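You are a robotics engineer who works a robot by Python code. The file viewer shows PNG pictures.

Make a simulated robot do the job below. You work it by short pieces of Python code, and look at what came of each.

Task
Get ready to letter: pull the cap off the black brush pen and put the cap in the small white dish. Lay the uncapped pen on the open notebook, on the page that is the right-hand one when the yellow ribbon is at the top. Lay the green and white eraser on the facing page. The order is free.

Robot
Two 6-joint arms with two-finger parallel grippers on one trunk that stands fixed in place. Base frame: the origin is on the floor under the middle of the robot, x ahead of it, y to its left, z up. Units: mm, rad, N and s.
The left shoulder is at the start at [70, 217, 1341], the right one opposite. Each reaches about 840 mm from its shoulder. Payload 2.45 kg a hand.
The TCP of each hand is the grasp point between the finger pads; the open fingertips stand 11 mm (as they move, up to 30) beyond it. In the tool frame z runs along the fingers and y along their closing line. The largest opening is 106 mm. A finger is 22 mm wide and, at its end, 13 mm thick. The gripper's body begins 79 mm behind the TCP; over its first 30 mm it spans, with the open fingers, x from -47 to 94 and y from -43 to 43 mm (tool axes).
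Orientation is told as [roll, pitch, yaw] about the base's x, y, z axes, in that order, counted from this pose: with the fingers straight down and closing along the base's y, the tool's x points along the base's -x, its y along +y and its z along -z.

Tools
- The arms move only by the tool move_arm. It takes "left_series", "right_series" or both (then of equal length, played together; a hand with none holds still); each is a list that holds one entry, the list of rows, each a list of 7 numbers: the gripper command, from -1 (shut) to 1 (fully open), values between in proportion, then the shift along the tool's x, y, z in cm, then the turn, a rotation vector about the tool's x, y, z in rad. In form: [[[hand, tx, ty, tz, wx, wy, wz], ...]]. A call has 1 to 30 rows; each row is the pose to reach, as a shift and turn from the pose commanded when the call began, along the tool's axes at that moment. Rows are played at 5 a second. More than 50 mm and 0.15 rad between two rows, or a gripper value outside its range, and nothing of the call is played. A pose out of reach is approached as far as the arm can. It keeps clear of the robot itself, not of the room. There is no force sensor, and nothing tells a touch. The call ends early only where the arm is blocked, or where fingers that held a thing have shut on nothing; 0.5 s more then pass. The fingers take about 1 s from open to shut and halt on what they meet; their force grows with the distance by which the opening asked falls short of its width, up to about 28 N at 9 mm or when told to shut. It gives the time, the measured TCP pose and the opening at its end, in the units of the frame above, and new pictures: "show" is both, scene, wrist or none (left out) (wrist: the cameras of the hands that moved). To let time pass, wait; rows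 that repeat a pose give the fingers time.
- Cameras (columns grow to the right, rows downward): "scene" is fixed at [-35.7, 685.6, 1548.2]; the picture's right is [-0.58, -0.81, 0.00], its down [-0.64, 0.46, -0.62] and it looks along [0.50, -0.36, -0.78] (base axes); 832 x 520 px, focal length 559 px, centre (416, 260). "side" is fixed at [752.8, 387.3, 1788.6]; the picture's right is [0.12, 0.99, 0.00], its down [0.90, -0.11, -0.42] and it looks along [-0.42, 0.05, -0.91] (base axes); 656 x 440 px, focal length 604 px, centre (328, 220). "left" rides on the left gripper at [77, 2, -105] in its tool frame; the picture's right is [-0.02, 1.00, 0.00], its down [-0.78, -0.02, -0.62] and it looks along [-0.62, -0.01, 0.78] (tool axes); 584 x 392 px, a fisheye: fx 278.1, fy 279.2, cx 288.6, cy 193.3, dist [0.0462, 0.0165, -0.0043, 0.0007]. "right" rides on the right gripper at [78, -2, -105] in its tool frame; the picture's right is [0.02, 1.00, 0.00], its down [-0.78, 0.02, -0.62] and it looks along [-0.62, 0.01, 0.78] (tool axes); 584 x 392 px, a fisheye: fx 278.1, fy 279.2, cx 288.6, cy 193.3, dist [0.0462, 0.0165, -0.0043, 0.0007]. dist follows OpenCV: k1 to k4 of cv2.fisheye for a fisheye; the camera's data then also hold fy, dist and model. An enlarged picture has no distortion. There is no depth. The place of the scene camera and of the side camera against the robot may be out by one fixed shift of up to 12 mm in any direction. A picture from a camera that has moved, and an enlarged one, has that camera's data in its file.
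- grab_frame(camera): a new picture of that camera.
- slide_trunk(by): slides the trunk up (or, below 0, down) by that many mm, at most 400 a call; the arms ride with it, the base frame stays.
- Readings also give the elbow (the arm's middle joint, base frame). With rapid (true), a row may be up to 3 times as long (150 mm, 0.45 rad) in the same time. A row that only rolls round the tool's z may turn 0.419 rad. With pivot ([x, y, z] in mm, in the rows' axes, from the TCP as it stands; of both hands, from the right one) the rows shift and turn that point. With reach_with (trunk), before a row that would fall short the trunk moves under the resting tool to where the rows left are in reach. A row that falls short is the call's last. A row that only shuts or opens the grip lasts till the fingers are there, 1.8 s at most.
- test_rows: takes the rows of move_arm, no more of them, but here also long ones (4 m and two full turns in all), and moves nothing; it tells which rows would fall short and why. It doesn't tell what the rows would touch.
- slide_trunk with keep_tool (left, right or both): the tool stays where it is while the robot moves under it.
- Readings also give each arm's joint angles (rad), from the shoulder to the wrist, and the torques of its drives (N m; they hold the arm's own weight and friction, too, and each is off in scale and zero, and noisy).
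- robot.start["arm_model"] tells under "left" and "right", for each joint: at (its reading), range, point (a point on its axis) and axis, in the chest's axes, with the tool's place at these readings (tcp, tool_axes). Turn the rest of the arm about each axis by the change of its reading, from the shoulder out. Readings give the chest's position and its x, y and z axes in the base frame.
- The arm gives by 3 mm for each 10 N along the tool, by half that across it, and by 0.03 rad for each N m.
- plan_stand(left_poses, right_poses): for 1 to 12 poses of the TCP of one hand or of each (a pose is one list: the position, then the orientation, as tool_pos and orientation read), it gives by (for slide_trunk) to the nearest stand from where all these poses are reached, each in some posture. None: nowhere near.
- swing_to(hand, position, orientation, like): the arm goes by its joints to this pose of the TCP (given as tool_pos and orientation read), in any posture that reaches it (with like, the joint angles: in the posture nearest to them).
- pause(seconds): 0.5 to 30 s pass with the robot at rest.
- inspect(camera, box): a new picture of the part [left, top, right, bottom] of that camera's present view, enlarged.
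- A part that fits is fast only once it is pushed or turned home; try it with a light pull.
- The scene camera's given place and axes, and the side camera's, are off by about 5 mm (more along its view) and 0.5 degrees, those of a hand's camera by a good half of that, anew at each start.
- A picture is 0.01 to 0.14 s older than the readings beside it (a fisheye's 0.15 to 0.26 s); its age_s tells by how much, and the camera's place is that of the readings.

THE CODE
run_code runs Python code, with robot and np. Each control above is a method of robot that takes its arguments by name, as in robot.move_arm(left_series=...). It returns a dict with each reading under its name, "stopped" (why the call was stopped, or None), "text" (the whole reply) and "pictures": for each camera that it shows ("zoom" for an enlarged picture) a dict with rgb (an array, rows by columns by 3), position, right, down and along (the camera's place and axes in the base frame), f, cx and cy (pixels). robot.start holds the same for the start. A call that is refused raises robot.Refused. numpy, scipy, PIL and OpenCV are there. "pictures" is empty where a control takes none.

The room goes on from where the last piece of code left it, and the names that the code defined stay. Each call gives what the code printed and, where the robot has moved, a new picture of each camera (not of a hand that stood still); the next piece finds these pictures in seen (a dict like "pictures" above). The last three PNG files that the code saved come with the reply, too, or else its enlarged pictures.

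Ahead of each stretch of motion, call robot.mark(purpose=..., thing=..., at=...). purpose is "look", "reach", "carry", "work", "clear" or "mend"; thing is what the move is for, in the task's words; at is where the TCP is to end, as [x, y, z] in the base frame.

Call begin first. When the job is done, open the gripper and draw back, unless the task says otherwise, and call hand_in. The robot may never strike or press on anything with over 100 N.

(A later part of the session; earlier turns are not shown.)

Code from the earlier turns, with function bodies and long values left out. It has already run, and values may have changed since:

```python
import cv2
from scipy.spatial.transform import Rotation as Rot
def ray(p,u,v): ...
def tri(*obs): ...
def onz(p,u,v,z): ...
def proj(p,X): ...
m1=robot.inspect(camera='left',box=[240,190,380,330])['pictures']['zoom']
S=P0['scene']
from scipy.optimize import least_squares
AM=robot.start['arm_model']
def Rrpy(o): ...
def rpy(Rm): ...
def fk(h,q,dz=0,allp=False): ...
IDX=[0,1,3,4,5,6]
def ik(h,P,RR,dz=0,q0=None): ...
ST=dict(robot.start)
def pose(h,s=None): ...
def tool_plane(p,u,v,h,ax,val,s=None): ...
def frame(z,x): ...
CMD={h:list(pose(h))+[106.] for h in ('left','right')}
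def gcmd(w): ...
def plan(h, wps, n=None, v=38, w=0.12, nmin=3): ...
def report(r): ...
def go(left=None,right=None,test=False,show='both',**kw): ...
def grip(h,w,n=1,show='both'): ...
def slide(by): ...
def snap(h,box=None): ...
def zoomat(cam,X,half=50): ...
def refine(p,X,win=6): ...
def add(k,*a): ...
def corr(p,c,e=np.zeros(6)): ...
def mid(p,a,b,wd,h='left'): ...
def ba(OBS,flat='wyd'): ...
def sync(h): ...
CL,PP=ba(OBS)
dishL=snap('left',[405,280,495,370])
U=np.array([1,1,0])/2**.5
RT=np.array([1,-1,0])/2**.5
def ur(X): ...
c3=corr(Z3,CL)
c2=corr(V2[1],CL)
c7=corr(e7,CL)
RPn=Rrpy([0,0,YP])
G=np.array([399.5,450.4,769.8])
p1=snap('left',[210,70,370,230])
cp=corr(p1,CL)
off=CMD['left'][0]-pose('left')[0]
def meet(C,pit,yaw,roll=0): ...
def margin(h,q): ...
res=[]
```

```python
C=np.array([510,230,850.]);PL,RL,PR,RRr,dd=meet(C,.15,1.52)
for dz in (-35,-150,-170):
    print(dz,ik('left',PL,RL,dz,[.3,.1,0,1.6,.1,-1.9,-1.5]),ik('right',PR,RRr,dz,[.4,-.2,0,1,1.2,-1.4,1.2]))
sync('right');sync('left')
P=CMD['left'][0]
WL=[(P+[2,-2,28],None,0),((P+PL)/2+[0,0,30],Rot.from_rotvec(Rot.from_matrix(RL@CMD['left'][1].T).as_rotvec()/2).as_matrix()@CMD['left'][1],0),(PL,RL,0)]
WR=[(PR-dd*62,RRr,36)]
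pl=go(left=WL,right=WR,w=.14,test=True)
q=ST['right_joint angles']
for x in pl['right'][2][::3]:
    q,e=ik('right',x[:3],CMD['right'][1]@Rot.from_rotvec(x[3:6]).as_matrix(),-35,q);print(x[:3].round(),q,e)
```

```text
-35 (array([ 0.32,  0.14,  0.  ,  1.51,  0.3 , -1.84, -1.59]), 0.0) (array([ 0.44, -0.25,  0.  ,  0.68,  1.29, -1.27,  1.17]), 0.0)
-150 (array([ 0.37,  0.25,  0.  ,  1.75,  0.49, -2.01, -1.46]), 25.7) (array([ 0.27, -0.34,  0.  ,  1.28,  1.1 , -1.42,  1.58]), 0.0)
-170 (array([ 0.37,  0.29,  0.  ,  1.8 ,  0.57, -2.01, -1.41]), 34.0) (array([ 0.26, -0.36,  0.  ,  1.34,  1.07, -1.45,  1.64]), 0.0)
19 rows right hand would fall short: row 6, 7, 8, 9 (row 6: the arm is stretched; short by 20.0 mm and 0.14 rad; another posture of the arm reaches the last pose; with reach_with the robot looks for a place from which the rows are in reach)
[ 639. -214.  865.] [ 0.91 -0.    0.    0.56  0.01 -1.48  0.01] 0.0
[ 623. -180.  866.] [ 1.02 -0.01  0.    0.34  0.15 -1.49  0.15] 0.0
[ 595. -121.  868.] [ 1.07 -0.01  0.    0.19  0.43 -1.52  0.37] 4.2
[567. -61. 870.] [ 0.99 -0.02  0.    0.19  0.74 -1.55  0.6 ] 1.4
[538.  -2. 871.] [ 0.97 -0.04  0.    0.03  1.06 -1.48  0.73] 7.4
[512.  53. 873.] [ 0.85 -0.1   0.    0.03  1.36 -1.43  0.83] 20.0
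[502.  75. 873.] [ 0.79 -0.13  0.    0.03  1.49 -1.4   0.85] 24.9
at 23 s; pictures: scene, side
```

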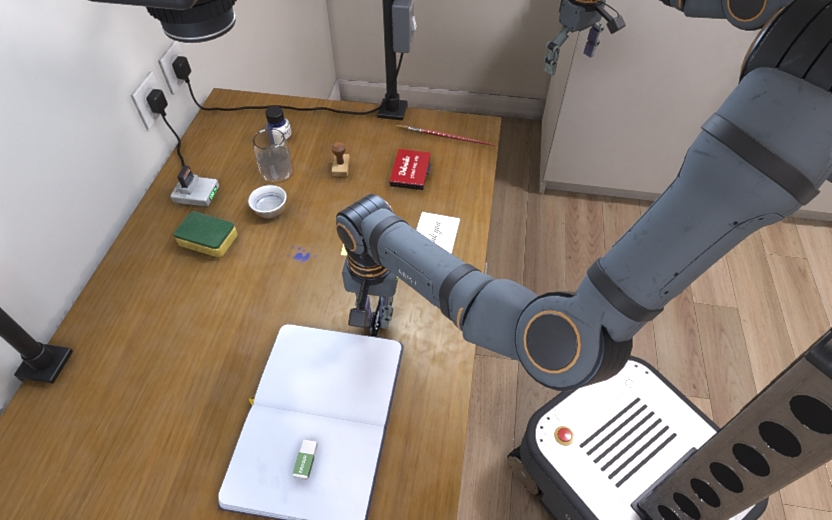

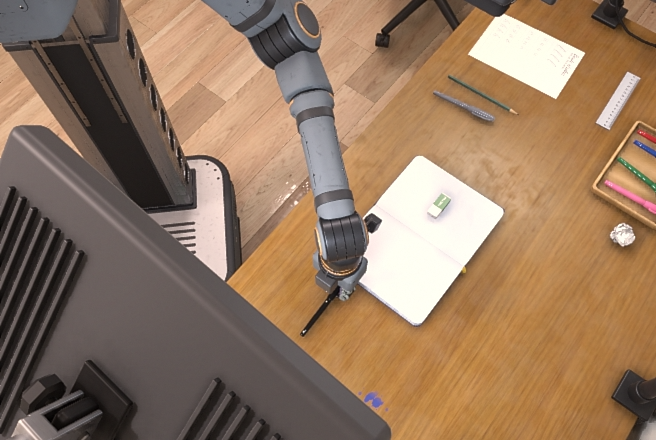

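```python
def jpath(h,P,RR,w,dz,guess,fr=(.25,.5,.75)):
    q0=np.array(ST[h+'_joint angles']);q1,e=ik(h,P,RR,dz,guess);print(q1,e);w0=CMD[h][2]
    return [(*fk(h,q0+(q1-q0)*f,dz),w0+(w-w0)*f) for f in fr]+[(P,RR,w)]
WR=jpath('right',PR-dd*62,RRr,36,-35,[.4,-.2,0,1,1.2,-1.4,1.2])
print([x[0].round() for x in WR])
pl=go(left=WL,right=WR,w=.14,test=True)
```

```text
[ 0.34 -0.15  0.    0.89  1.33 -1.38  1.26] 0.0
[array([ 602., -120.,  828.]), array([563., -33., 820.]), array([528.,  34., 838.]), array([502.,  75., 873.])]
20 rows every row is in reach
at 23 s; pictures: scene, side
```

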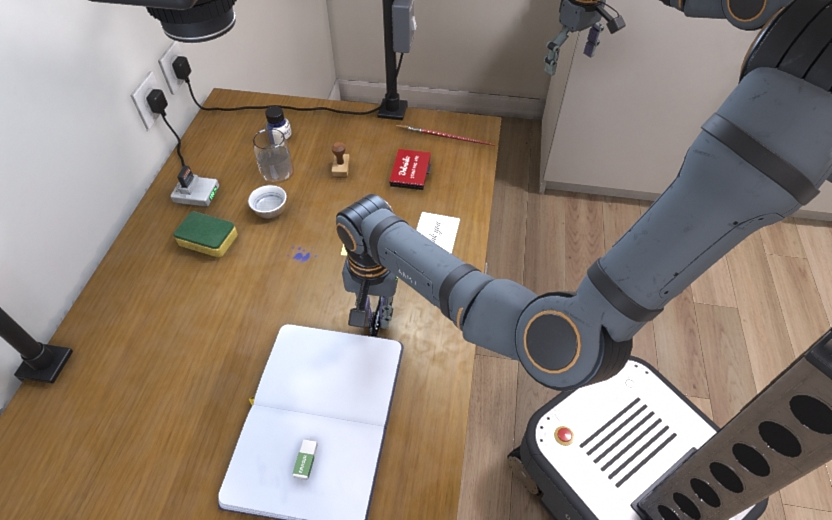

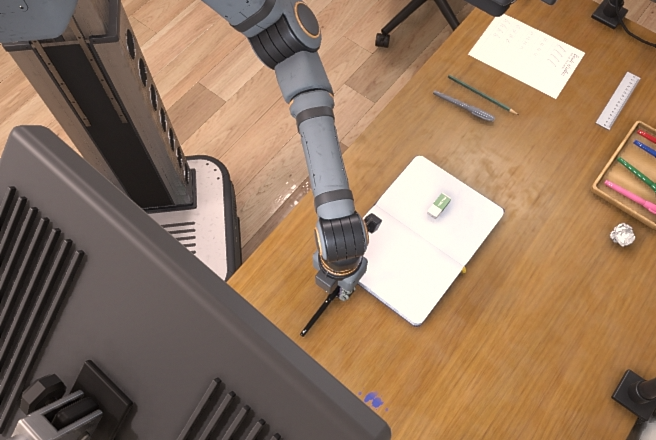

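```python
robot.mark(purpose='carry',thing='black brush pen',at=PL.round(1).tolist())
r=go(left=WL,right=WR,w=.14)
p4=snap('left',[190,90,390,290])
q1=snap('right',[190,0,390,200])
s11=zoomat('scene',C-dd*70,60)
```

```text
t 28.6 stopped None
left [510.7, 233.7, 876.0] [0.005, -0.143, -1.616] w 18.6 cmd [510.2 233.9 875.7] q [0.312, 0.141, 0.0, 1.525, 0.288, -1.836, -1.583] tq [13.41, 1.65, 0.24, 7.26, 0.17, -0.08, -0.02]
right [500.5, 74.8, 874.2] [0.001, 1.416, -1.621] w 37.1 cmd [502.1  75.  873.5] q [0.321, -0.15, 0.0, 0.934, 1.316, -1.388, 1.281] tq [12.09, -4.14, 0.49, 7.82, 1.26, -0.42, -0.2]
chest [4.9, 0.1, 1304.7]
at 29 s; pictures: scene, right, left, side, 107_zoom.png, 108_zoom.png, 110_zoom.png
```

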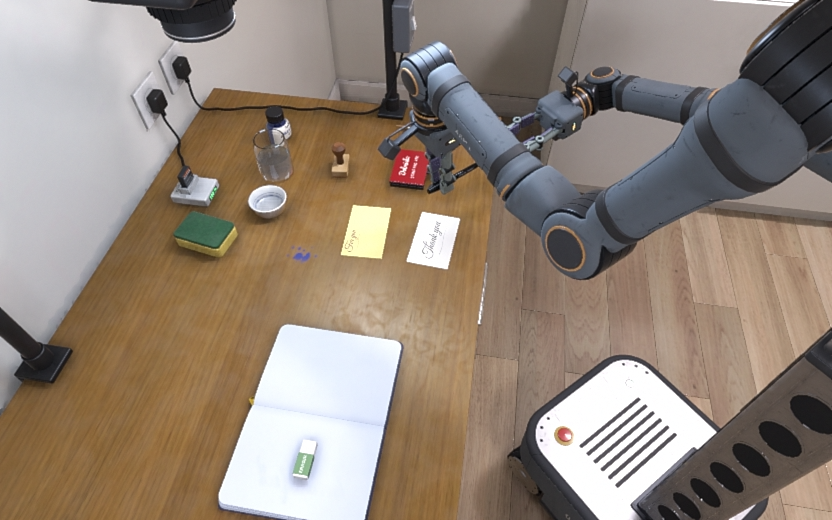

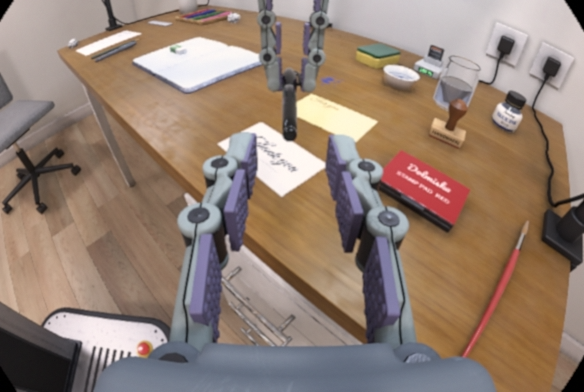

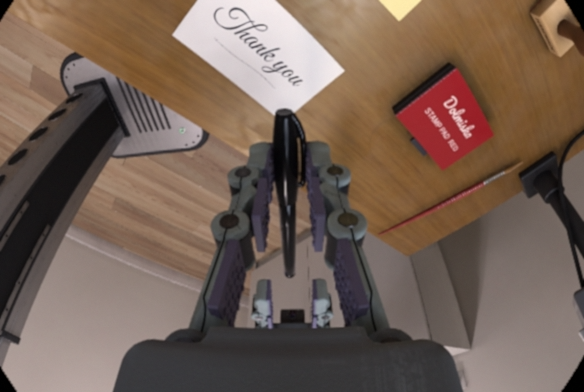

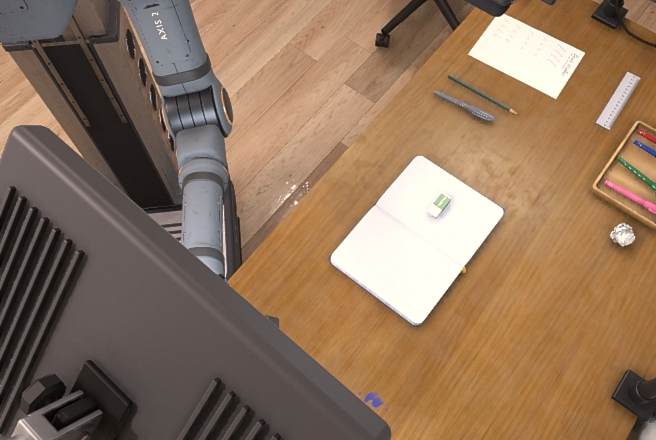

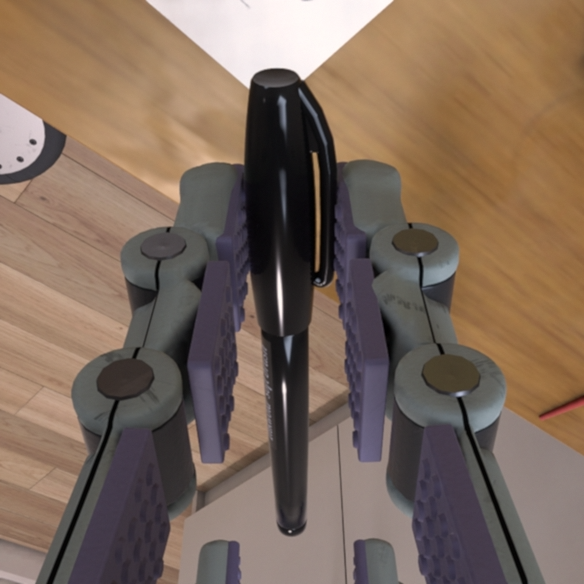

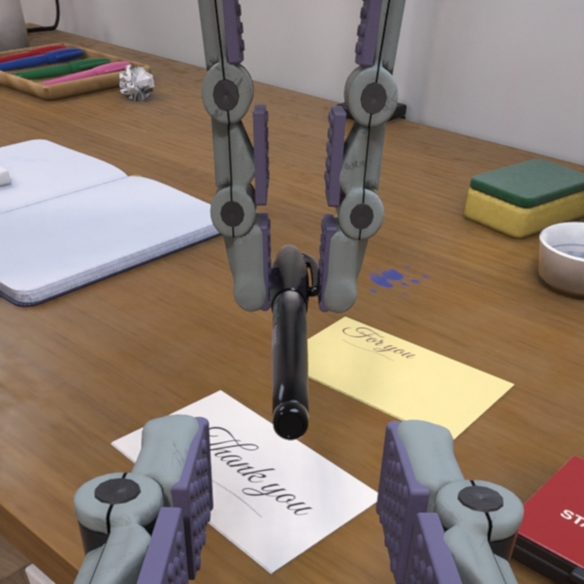

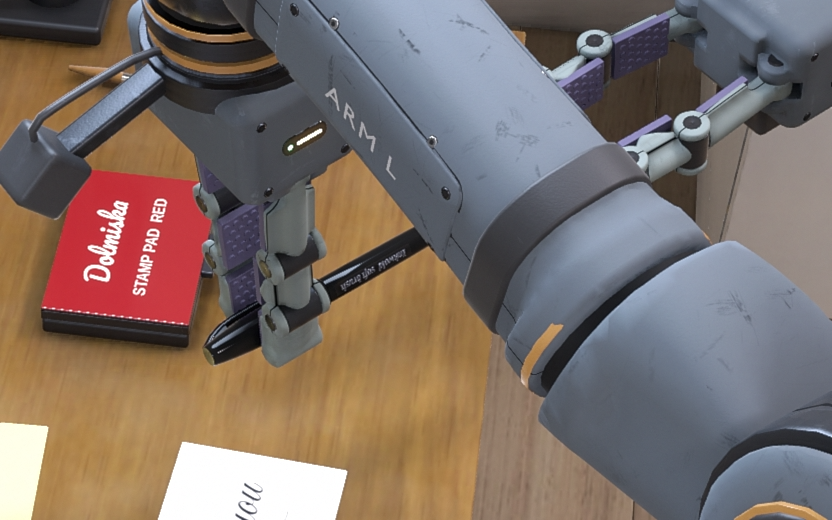

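```python
c4=corr(p4,CL)
def intool(h,X):
    P,RR=pose(h);return (RR.T@(np.array(X)-P)).round(1)
for nm,a,b in [('tail',(292,528),(291,421)),('rtipA',(239,542),(209,420)),('rtipB',(355,541),(386,423)),('mouth',(285,328),(290,303))]:
    X,e=tri((c4,*a),(q1,*b));print(nm,X,e,'R',intool('right',X),'L',intool('left',X))
print(mid(q1,(209,420),(386,423),37),mid(q1,(213,508),(379,512),37))
```

```text
tail [504.  129.1 864.7] [0.6, 0.6] R [-1.   0.7 55.2] L [-102.1   -2.1   26.1]
rtipA [485.7 125.4 867.3] [3.1, 3.1] R [  0.9 -17.4  50.2] L [-107.   -20.2   24.1]
rtipB [524.9 123.8 867.3] [2.1, 2.1] R [ 0.9 21.9 50.6] L [-106.8   19.    24.3]
mouth [507.5 208.8 857.3] [0.3, 0.3] R [  4.    0.1 135.2] L [-22.1  -2.2  22.1]
(array([ 13.9, -17.4,  25. ]), array([14. , 19.6, 25. ])) (array([ -5.7, -17.2,  21.3]), array([-5.8, 19.8, 21.2]))
at 29 s; pictures: none, as the robot has not moved
```

```python
sync('right');P,RR=pose('right')
T=P+RR@[-1.2,-.4,65];R2=RR@Rot.from_rotvec([0,.045,0]).as_matrix()
print(ik('right',T,R2,-35,ST['right_joint angles']))
robot.mark(purpose='reach',thing='barrel of the black brush pen',at=T.round(1).tolist())
r=go(right=[(T,R2,30)],v=18)
p5=snap('left',[230,190,350,310])
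q2=snap('right',[200,40,380,220])
s12=zoomat('scene',C-dd*70,50)
```

```text
(array([ 0.47, -0.24,  0.  ,  0.6 ,  1.36, -1.27,  1.1 ]), 0.0)
t 29.7 stopped None
left [510.8, 233.6, 876.0] [0.005, -0.143, -1.616] w 18.6 cmd [510.2 233.9 875.7] q [0.312, 0.141, 0.0, 1.527, 0.288, -1.836, -1.583] tq [14.23, 0.74, 0.57, 7.26, 0.17, -0.01, -0.04]
right [501.9, 94.5, 870.6] [0.002, 1.433, -1.618] w 33.5 cmd [503.4 138.8 863. ] q [0.354, -0.182, 0.0, 0.85, 1.323, -1.358, 1.232] tq [12.45, -5.07, 0.26, 7.86, 1.22, -0.43, -0.11]
chest [2.8, 0.7, 1305.3]
at 30 s; pictures: scene, right, side, 113_zoom.png, 114_zoom.png, 116_zoom.png
```

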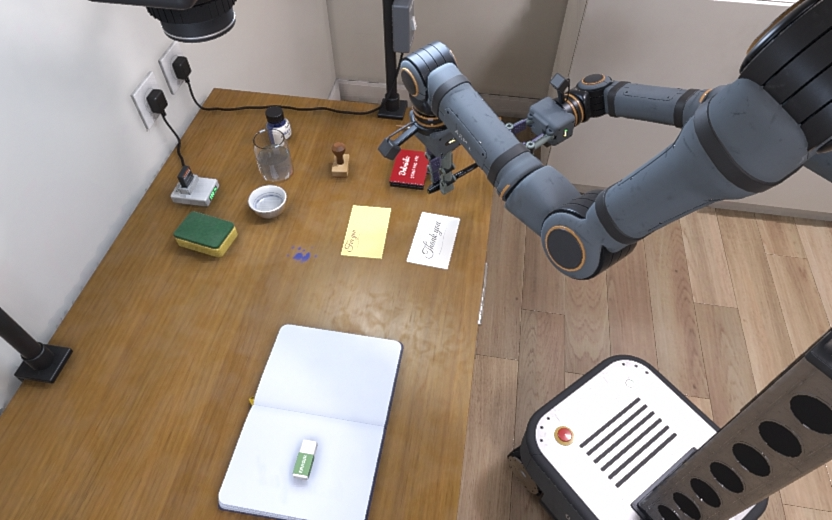

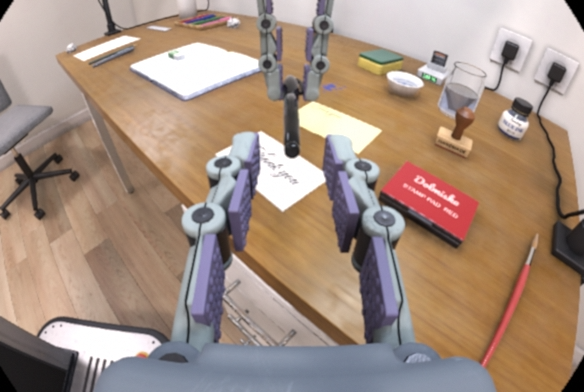

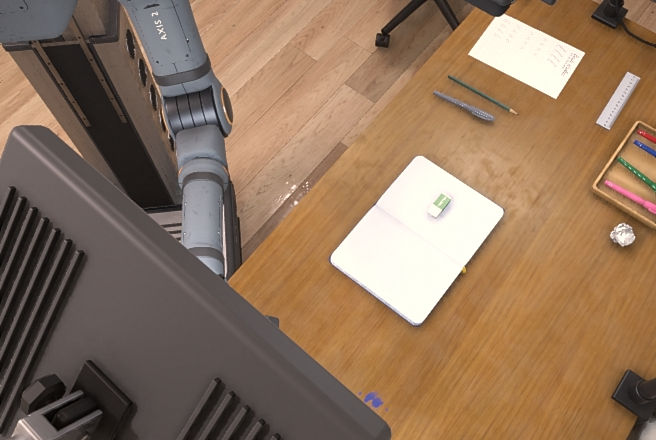

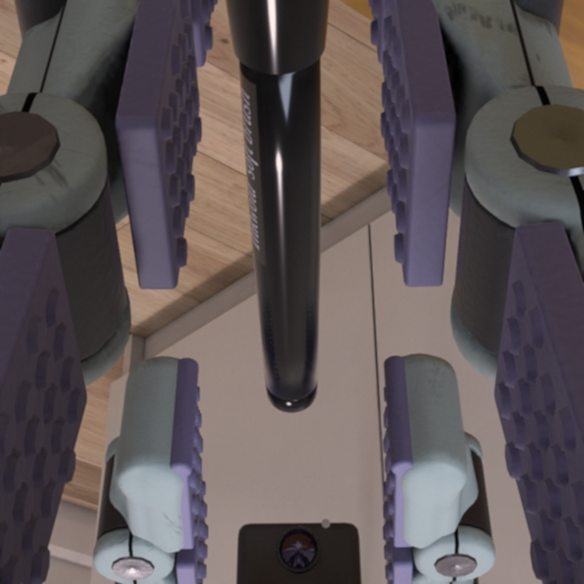

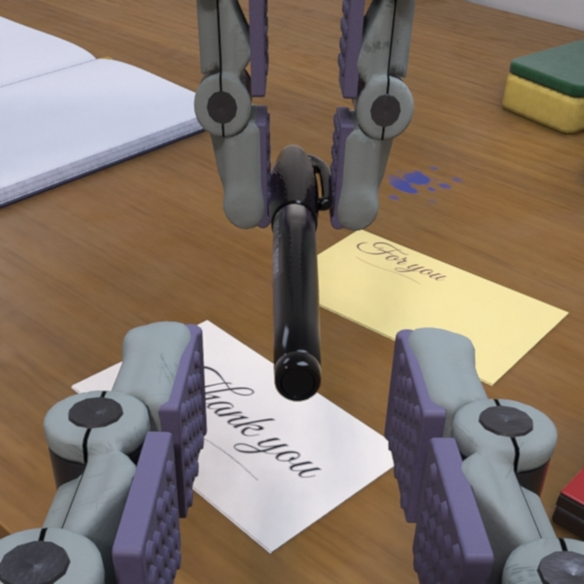

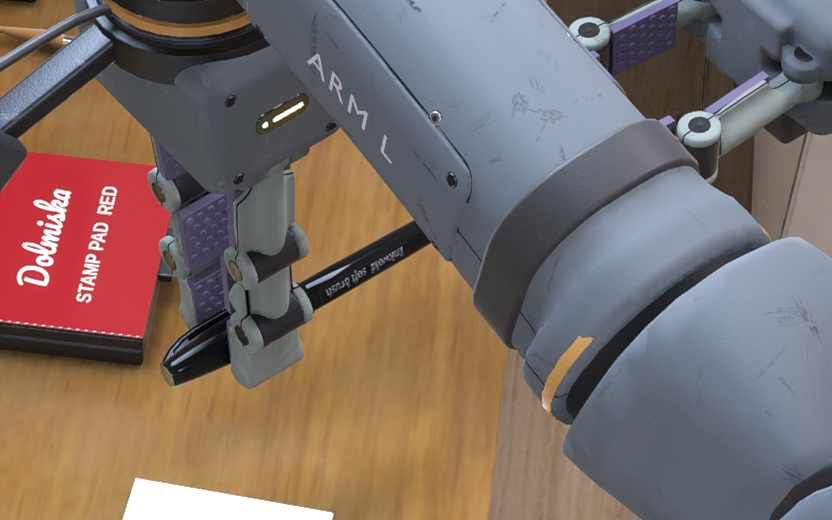

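```python
print(r['text'])
sync('right');CMD['right'][2]=33.5
pl=go(right=[(T,R2,30)],v=12,test=True)
```

```text
t: 29.7
left_tool_pos: [510.8, 233.6, 876.0]
left_orientation: [0.005, -0.143, -1.616]
left_gripper_width: 18.6
left_joint angles: [0.312, 0.141, 0.0, 1.527, 0.288, -1.836, -1.583]
left_joint torques: [14.23, 0.74, 0.57, 7.26, 0.17, -0.01, -0.04]
left_elbow: [186.2, 258.5, 1033.2]
right_tool_pos: [501.9, 94.5, 870.6]
right_orientation: [0.002, 1.433, -1.618]
right_gripper_width: 33.5
right_joint angles: [0.354, -0.182, 0.0, 0.85, 1.323, -1.358, 1.232]
right_joint torques: [12.45, -5.07, 0.26, 7.86, 1.22, -0.43, -0.11]
right_elbow: [198.0, -164.8, 1042.6]
right hand out of reach, approached as far as the arm can: row 2 (row 2: the arm would meet the robot's body; short by 4.0 mm and 0.0 rad)
right joints allow a turn about the tool's z of: [1.745, -4.189]
trunk travel left (down, up): [-778.0, 162.0]
chest position: [2.8, 0.7, 1305.3]
chest axes: [[1.0, 0.0, -0.0029], [0.0, 1.0, -0.0006], [0.0029, 0.0006, 1.0]]
5 rows right hand would fall short: row 2, 3, 4, 5 (row 2: the arm would meet the robot's body; short by 13.0 mm and 0.0 rad; the last pose is in reach with the trunk moved by -650.0 mm; with reach_with the robot looks for a place from which the rows are in reach)
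at 30 s; pictures: scene, side
```

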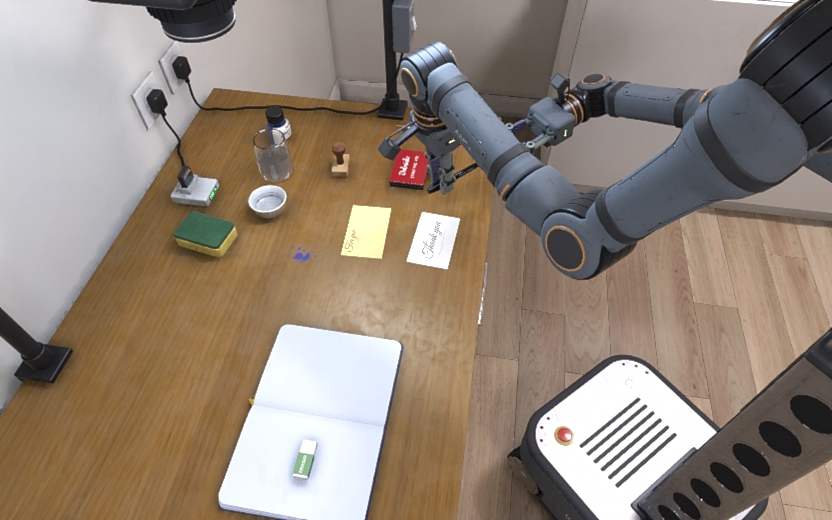

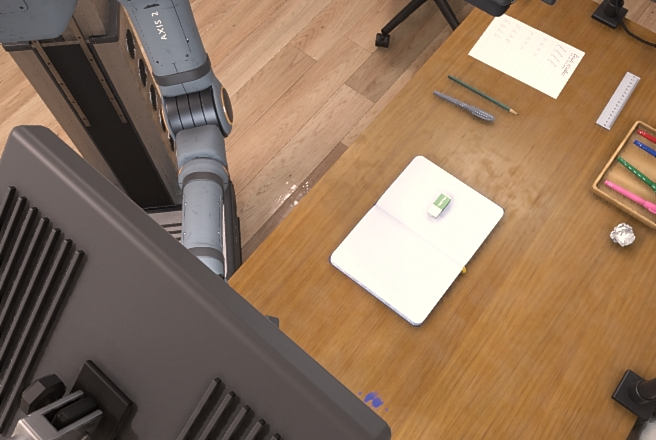

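```python
def go(left=None,right=None,test=False,show='both',**kw):
    W={h:x for h,x in(('left',left),('right',right)) if x}
    n=kw.pop('n',None) or max(len(plan(h,x,**kw)[0]) for h,x in W.items())
    pl={h:plan(h,x,n=n,**kw) for h,x in W.items()}
    a={h+'_series':[p[0]] for h,p in pl.items()}
    tx=robot.test_rows(**a)['text']
    if test:
        print(n,'rows',tx);return pl
    assert 'every row is in reach' in tx,tx
    r=robot.move_arm(show=show,**a)
    for h,p in pl.items(): CMD[h]=p[1]
    report(r)
    if r['stopped'] or 'out of reach' in r['text']: print(r['text'])
    return r
c5=corr(p5,CL);tips=[]
for nm,a,b in [('tail',(291,401),(298,379)),('A',(193,464),(201,327)),('B',(391,463),(395,332)),('C',(197,361),(205,425)),('D',(385,357),(387,428)),('mouth',(280,55),(295,220))]:
    X,e=tri((c5,*a),(q2,*b));print(nm,X,e,'R',intool('right',X),'L',intool('left',X));tips.append(X)
tipc=np.mean(tips[1:5],0);print(intool('right',tipc))
ax=tips[5]-tips[0];ax/=np.linalg.norm(ax);print(ax,pose('right')[1][:,2])
mv=tipc-(tips[0]+38*ax);print(mv)
sync('left')
go(left=[(CMD['left'][0]+mv,None,0)],v=14,test=True);
```

```text
tail [504.9 129.6 865.4] [0.5, 0.5] R [-0.3  1.3 35.6] L [-101.6   -1.3   25.3]
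A [487.5 130.8 876.8] [0.7, 0.7] R [ 11.  -16.2  34.4] L [-102.8  -18.7   13.9]
B [522.  128.6 876.7] [1.1, 1.1] R [10.9 18.4 33.9] L [-103.4   15.9   14.3]
C [487. 127. 856.] [0.4, 0.4] R [-10.1 -16.5  33.4] L [-103.6  -19.1   35. ]
D [522.3 125.5 855.7] [1.3, 1.3] R [-10.4  18.8  33.7] L [-103.5   16.2   35.5]
mouth [508.7 210.4 857.8] [0.9, 0.9] R [  3.3   1.1 116.8] L [-20.4  -1.2  21.3]
[ 0.4  1.1 33.8]
[ 0.04677179  0.99451596 -0.09354358] [ 0.04873655  0.98932142 -0.13736039]
[ -1.97732803 -39.41660655   4.45465606]
4 rows every row is in reach
at 30 s; pictures: scene, side
```

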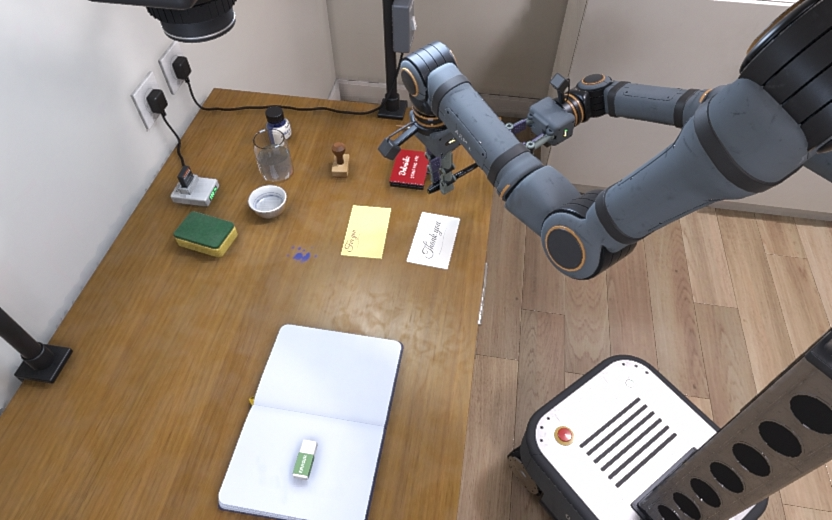

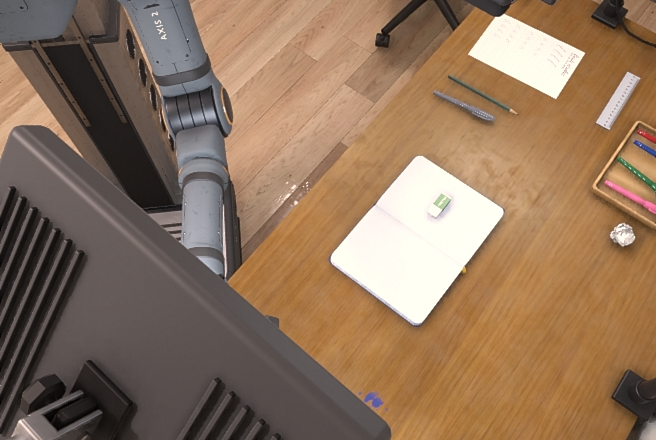

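```python
zr=pose('right')[1][:,2];M=Rot.from_rotvec(np.cross(ax,zr)).as_matrix()
P,RR=pose('left');piv=tips[0]+38*ax
T=tipc+M@(P-piv);RL2=M@RR
robot.mark(purpose='carry',thing='black brush pen',at=T.round(1).tolist())
r=go(left=[(T,RL2,0)],v=14)
p6=snap('left',[230,190,350,310])
q3=snap('right',[200,40,380,220])
```

```text
t 31.0 stopped None
left [507.9, 194.1, 874.7] [0.004, -0.191, -1.618] w 18.6 cmd [509.  194.7 877.5] q [0.305, 0.052, 0.0, 1.543, 0.25, -1.847, -1.566] tq [13.67, -0.09, 0.31, 7.6, 0.3, 0.0, -0.02]
right [501.9, 94.5, 870.6] [0.005, 1.434, -1.616] w 33.5 cmd [501.9  94.5 870.6] q [0.354, -0.182, 0.0, 0.852, 1.321, -1.358, 1.232] tq [12.26, -4.34, 0.42, 7.94, 1.28, -0.47, -0.18]
chest [2.9, 0.7, 1305.3]
at 31 s; pictures: scene, left, side, 124_zoom.png, 125_zoom.png
```

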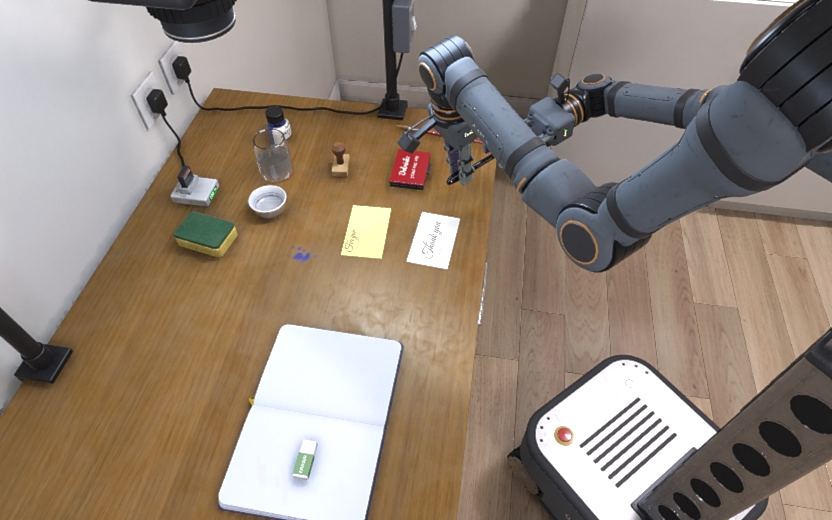

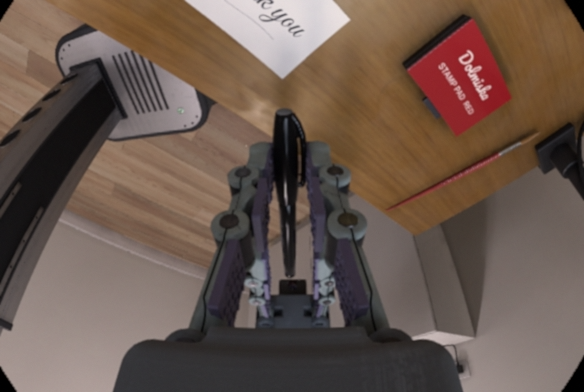

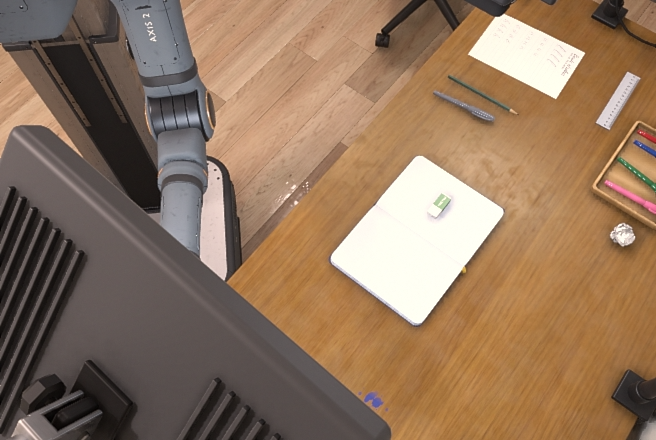

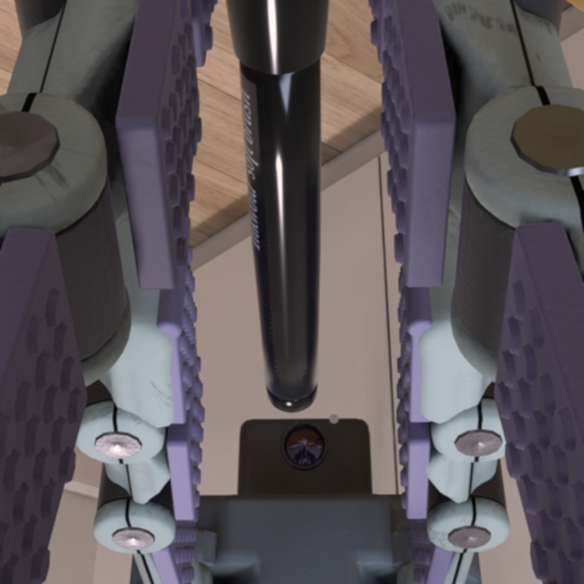

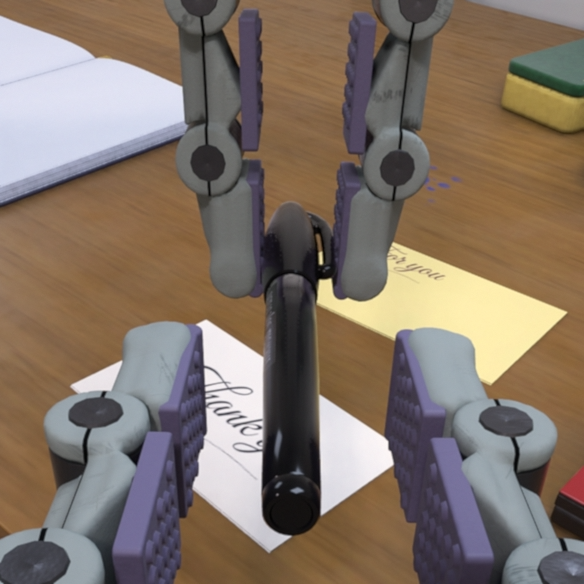

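```python
c6=corr(p6,CL)
Xt,e=tri((c6,291,401),(q3,292,507));Xm,e2_=tri((c6,280,55),(q3,290,294))
print(intool('right',Xt),intool('right',Xm),e,e2_)
assert abs(intool('right',Xt)[0])<5
robot.mark(purpose='reach',thing='barrel of the black brush pen',at=ST['right_tool_pos'])
r=grip('right',0)
p7=snap('left',[190,90,390,290])
q4=snap('right',[200,40,380,220])
```

```text
[ 0.2  0.5 -5.3] [-0.2  0.3 75.8] [0.3, 0.3] [0.0, 0.0]
t 32.0 stopped None
left [507.9, 193.1, 876.6] [0.004, -0.192, -1.617] w 18.6 cmd [509.  194.7 877.5] q [0.305, 0.052, 0.0, 1.543, 0.25, -1.845, -1.564] tq [13.45, 0.0, 0.7, 6.85, -0.06, -0.16, -0.13]
right [501.3, 94.9, 870.6] [-0.002, 1.436, -1.623] w 10.4 cmd [501.9  94.5 870.6] q [0.351, -0.183, 0.0, 0.859, 1.319, -1.358, 1.237] tq [12.47, -2.97, -0.04, 7.35, 1.24, -0.31, -0.2]
chest [2.8, 0.7, 1305.3]
at 32 s; pictures: scene, right, side, 128_zoom.png, 129_zoom.png
```

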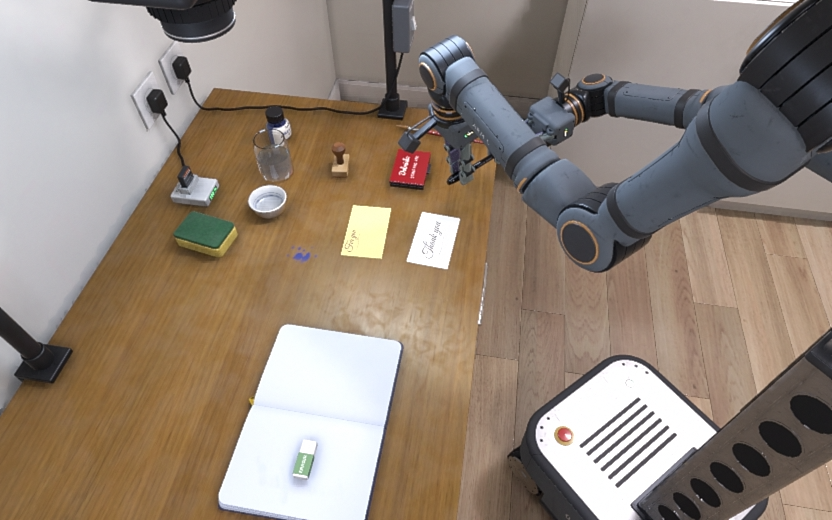

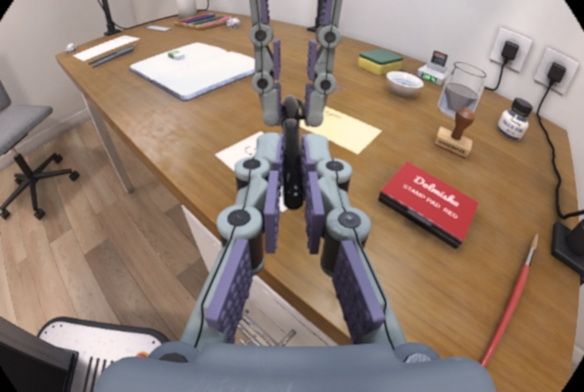

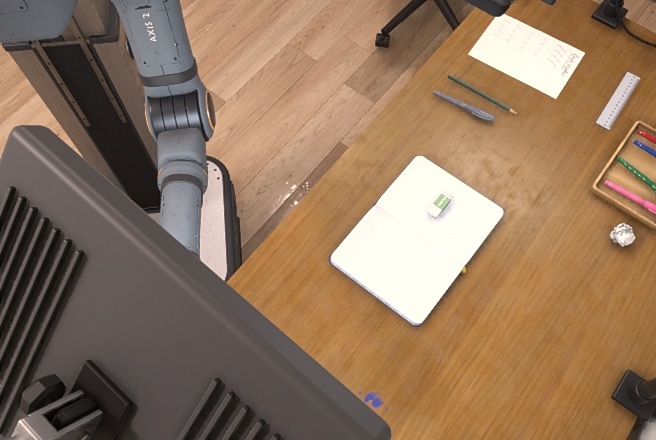

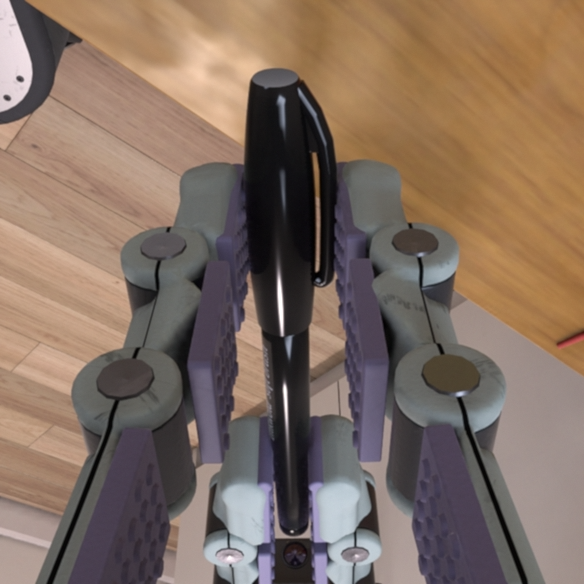

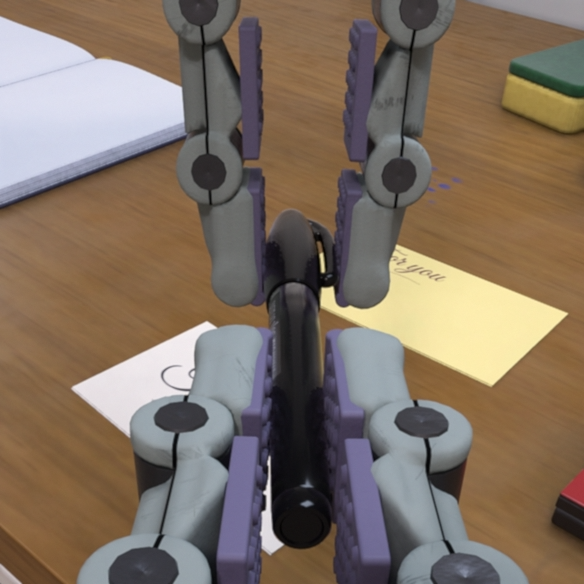

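```python
ax=(Xm-Xt)/np.linalg.norm(Xm-Xt);P,RR,_=CMD['left']
rows=[[-1.]+[float(a) for a in RR.T@ax*s/10]+[0,0,0] for s in (1.5,4,7,11,16,23,32,43,54,63,68)]
tx=robot.test_rows(left_series=[rows])['text'];print(ax,tx);assert 'every row is in reach' in tx
robot.mark(purpose='work',thing='cap of the black brush pen',at=(P+68*ax).round(1).tolist())
r=robot.move_arm(left_series=[rows],show='both');CMD['left'][0]=P+68*ax;report(r)
if r['stopped']: print(r['text'])
p8=snap('left',[190,90,390,290])
q5=snap('right',[200,20,380,200])
s13=zoomat('scene',P+30*ax-[0,0,20],50)
```

```text
[ 0.04808878  0.98890259 -0.1405672 ] every row is in reach
t 34.8 stopped None
left [511.3, 261.4, 866.8] [0.004, -0.192, -1.618] w 18.6 cmd [512.3 262.  868. ] q [0.321, 0.237, 0.0, 1.464, 0.426, -1.792, -1.602] tq [13.8, 2.98, 0.15, 7.16, 0.24, -0.07, -0.01]
right [501.3, 94.6, 870.1] [-0.002, 1.433, -1.625] w 10.4 cmd [501.9  94.5 870.6] q [0.351, -0.182, 0.0, 0.857, 1.319, -1.358, 1.236] tq [12.89, -4.71, 0.37, 7.85, 1.3, -0.49, -0.21]
chest [2.8, 1.0, 1305.3]
at 35 s; pictures: scene, left, side, 133_zoom.png, 134_zoom.png, 136_zoom.png
```

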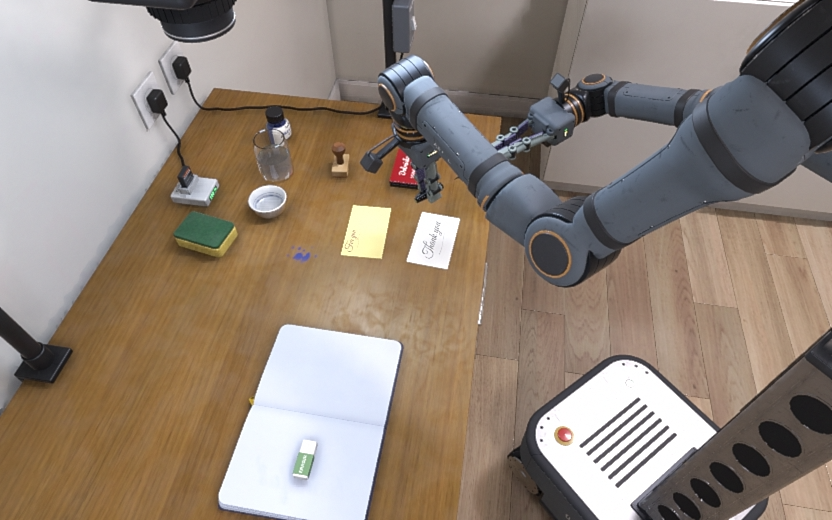

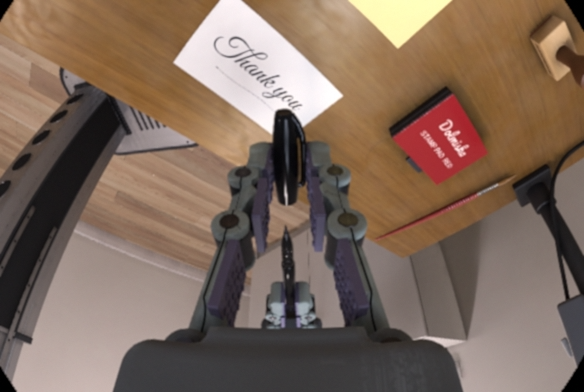

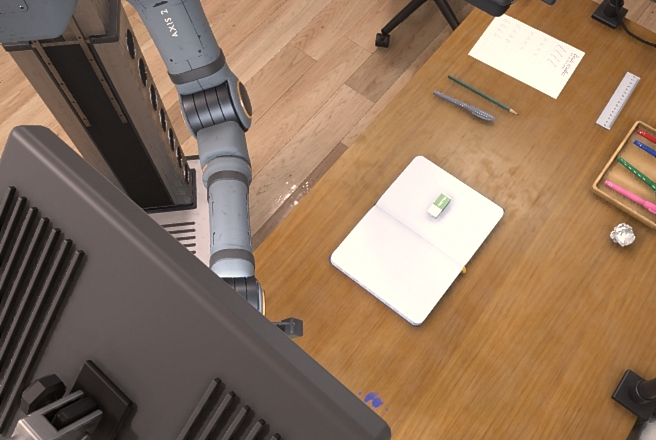

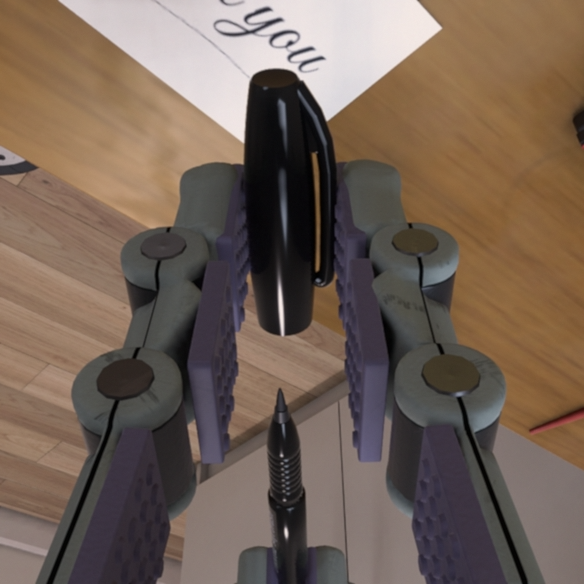

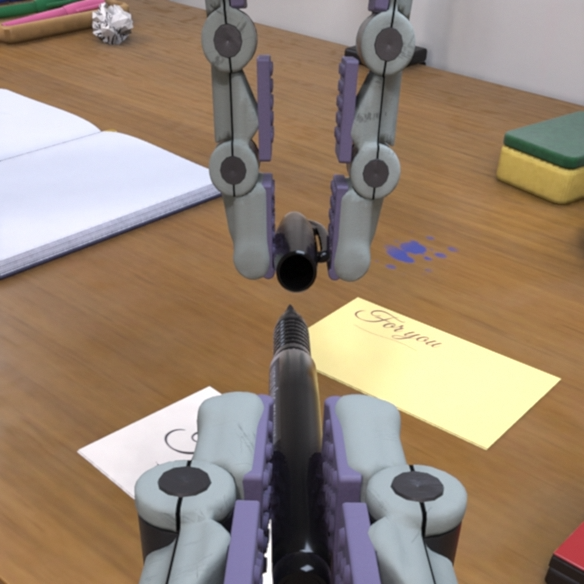

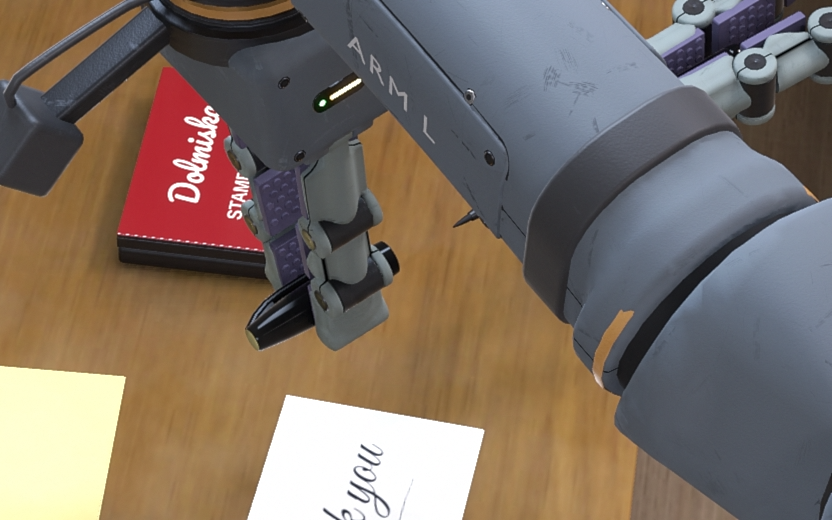

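```python
c8=corr(p8,CL)
Xtip,e=tri((c8,280,388),(q5,291,304));print('pen tip',Xtip,e,intool('right',Xtip))
Xsh,e=tri((c8,287,492),(q5,293,366));print('shoulder',Xsh,e,intool('right',Xsh))
X,e=tri((c8,285,321),(q5,296,271));print('cap mouth',intool('left',X),e)
print('cap top',tool_plane(c8,275,79,'left',2,19))
rim=[(corr(m1,CL),[(191,320),(344,318),(267,367),(267,274),(215,354),(320,353),(215,287),(320,286)]),
     (corr(dishL,CL),[(85,290),(406,245),(310,205),(250,329),(150,234),(200,217),(350,302),(380,217)])]
def fr(x):
    r=[]
    for p,pts in rim:
        for u,v in pts:
            t=np.linspace(0,2*np.pi,1500);Q=np.c_[x[0]+x[3]*np.cos(t),x[1]+x[3]*np.sin(t),np.full_like(t,x[2])]-p['position']
            uv=np.c_[Q@p['right'],Q@p['down']]/(Q@p['along'])[:,None]*p['f']+[p['cx'],p['cy']]
            r.append(cv2.pointPolygonTest(uv.astype(np.float32),(u,v),True))
    return r
s=least_squares(fr,[740,478,768,35],diff_step=1e-4);print('rim',s.x.round(1),np.round(s.fun,1))
DC=s.x
print('base',onz(corr(m1,CL),266,241,738.5),onz(corr(dishL,CL),200,110,738.5))
print('glass',onz(corr(m1,CL),150,340,738.5))
print('stamp',onz(S,340,172,745))
d1=robot.inspect(camera='scene',box=[233,165,303,235])['pictures']['zoom']
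d2=snap('right',[370,50,490,130])
```

```text
pen tip [507.  210.8 850.9] [0.6, 0.6] [ -3.   -0.4 117.9]
shoulder [505.5 167.6 857.3] [0.2, 0.2] [-2.6  0.4 74.2]
cap mouth [-22.7  -0.3  22.3] [0.5, 0.5]
cap top [34.8 -1.4 19. ]
rim [741.9 478.1 766.   36.7] [ 2.  -0.9 -1.3  1.3  0.8 -1.2  1.6  0.7 -0.   2.3 -1.  -2.  -1.8 -2.6 -2.7  0.3]
base [716.4 478.8 738.5] [717.8 494.2 738.5]
glass [796.7 418.9 738.5]
stamp [761.8 307.2 745. ]
at 35 s; pictures: 138_zoom.png, 139_zoom.png
```

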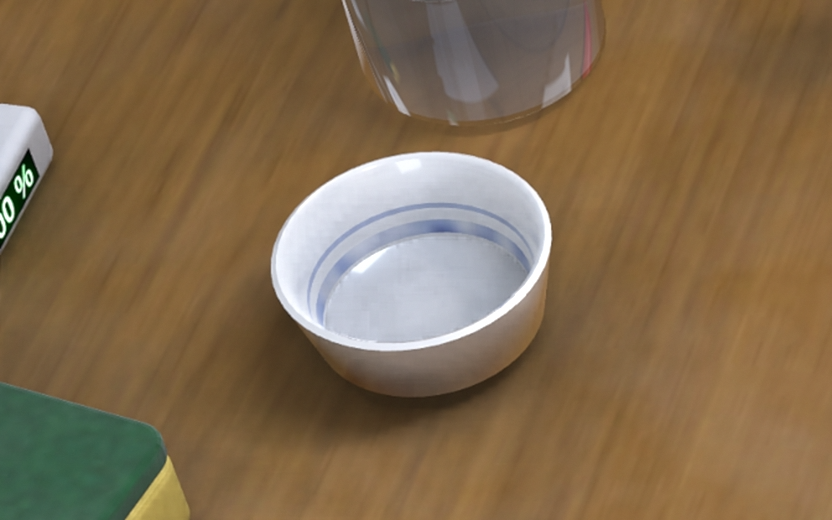

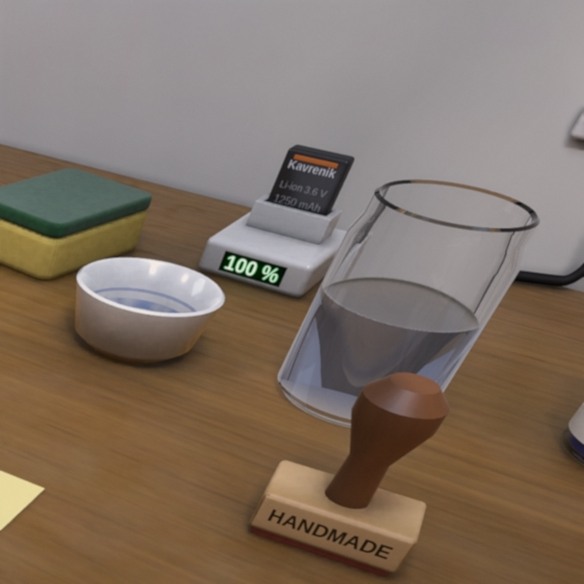

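```python
MOUTH=np.array([-22.7,-.5,22.3]);TOP=np.array([35,-1.4,19.5])
def dishpose(t,psi,back=23,zm=749,DCx=None):
    DCx=DC if DCx is None else DCx
    RR=Rrpy([0,-np.radians(t),.37])@Rot.from_rotvec([0,0,psi]).as_matrix()
    a=RR@(TOP-MOUTH);h=np.r_[a[:2]/np.linalg.norm(a[:2]),0]
    return np.array([DCx[0],DCx[1],zm])-back*h-RR@MOUTH,RR,np.degrees(np.arcsin(a[2]/np.linalg.norm(a)))
for t in (36,38,40,42):
    for psi in (2.5,2.75):
        P,RR,a=dishpose(t,psi);print(t,psi,P.round(),round(a),round(np.degrees(np.arcsin(RR[2,1]))),ik('left',P,RR,-150,[.9,.35,0,.5,.2,-.7,-2.6]))
PRn=CMD['right'][0]+[35,-3,30];RRn=CMD['right'][1]
print('right',ik('right',PRn,RRn,-35,ST['right_joint angles']))
axr=RRn@np.array([-.02,0,1]);Cg=PRn+RRn@[-2,0,58];RLg=frame(-RRn@np.array([1,0,.02]),axr);PLg=Cg-25.5*RLg[:,2]
print('regrasp',PLg,ik('left',PLg,RLg,-35,ST['left_joint angles']),ik('left',PLg-25*RLg[:,2],RLg,-35,ST['left_joint angles']))
for u_ in (652,675,695):
    X=U*u_+RT*-140
    print(u_,[ik('left',X+[0,0,z],Rrpy([0,0,-.785]),-150) for z in (781,800)])
PD,RD,_=dishpose(38,2.65)
WL=jpath('left',PD+[0,0,115+22],RD,0,-35,[.9,.35,0,.5,.2,-.7,-2.6]);print([x[0].round() for x in WL])
go(left=WL,right=[(PRn,None,0)],test=True);
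go(left=[WL[-1]],right=[(PRn,None,0)],test=True);
```

```text
36 2.5 [730. 470. 778.] 30 21 (array([ 1.05,  0.34,  0.  ,  0.19,  0.16, -0.64, -2.47]), 1.4)
36 2.75 [728. 470. 779.] 35 13 (array([ 1.01,  0.34,  0.  ,  0.27,  0.16, -0.68, -2.71]), 0.0)
38 2.5 [729. 470. 778.] 32 22 (array([ 0.93,  0.34,  0.  ,  0.39,  0.16, -0.69, -2.43]), 0.0)
38 2.75 [727. 469. 780.] 37 14 (array([ 0.9 ,  0.35,  0.  ,  0.45,  0.17, -0.72, -2.67]), 0.0)
40 2.5 [728. 469. 778.] 33 23 (array([ 0.86,  0.35,  0.  ,  0.49,  0.17, -0.69, -2.41]), 0.0)
40 2.75 [726. 468. 780.] 39 14 (array([ 0.83,  0.35,  0.  ,  0.54,  0.17, -0.72, -2.65]), 0.0)
42 2.5 [728. 469. 778.] 34 24 (array([ 0.81,  0.35,  0.  ,  0.57,  0.16, -0.68, -2.38]), 0.0)
42 2.75 [726. 468. 780.] 41 15 (array([ 0.79,  0.35,  0.  ,  0.61,  0.16, -0.7 , -2.62]), 0.0)
right (array([ 0.48, -0.17,  0.  ,  0.77,  1.33, -1.36,  1.28]), 0.0)
regrasp [539.90385325 152.60877588 915.83525325] (array([ 0.45, -0.08,  0.  ,  1.46,  0.09, -1.91, -1.55]), 0.0) (array([ 0.48, -0.07,  0.  ,  1.5 ,  0.1 , -1.98, -1.55]), 0.0)
652 [(array([-0.58,  1.57,  0.  ,  1.52,  1.61, -0.99, -0.85]), 1.1), (array([-0.53,  1.57,  0.  ,  1.51,  1.61, -1.07, -0.85]), 8.4)]
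675 [(array([-0.23,  1.26,  0.  ,  1.41,  1.3 , -1.29, -0.94]), 0.0), (array([-0.32,  1.39,  0.  ,  1.45,  1.43, -1.23, -0.91]), 0.0)]
695 [(array([-0.06,  1.14,  0.  ,  1.3 ,  1.17, -1.4 , -1.03]), 0.0), (array([-0.1 ,  1.21,  0.  ,  1.34,  1.24, -1.39, -1.  ]), 0.0)]
[ 0.85  0.36  0.    0.59  0.17 -0.82 -2.55] 0.0
[array([582., 307., 864.]), array([642., 361., 870.]), array([690., 417., 887.]), array([728., 469., 916.])]
12 rows every row is in reach
12 rows every row is in reach
at 35 s; pictures: scene, side
```

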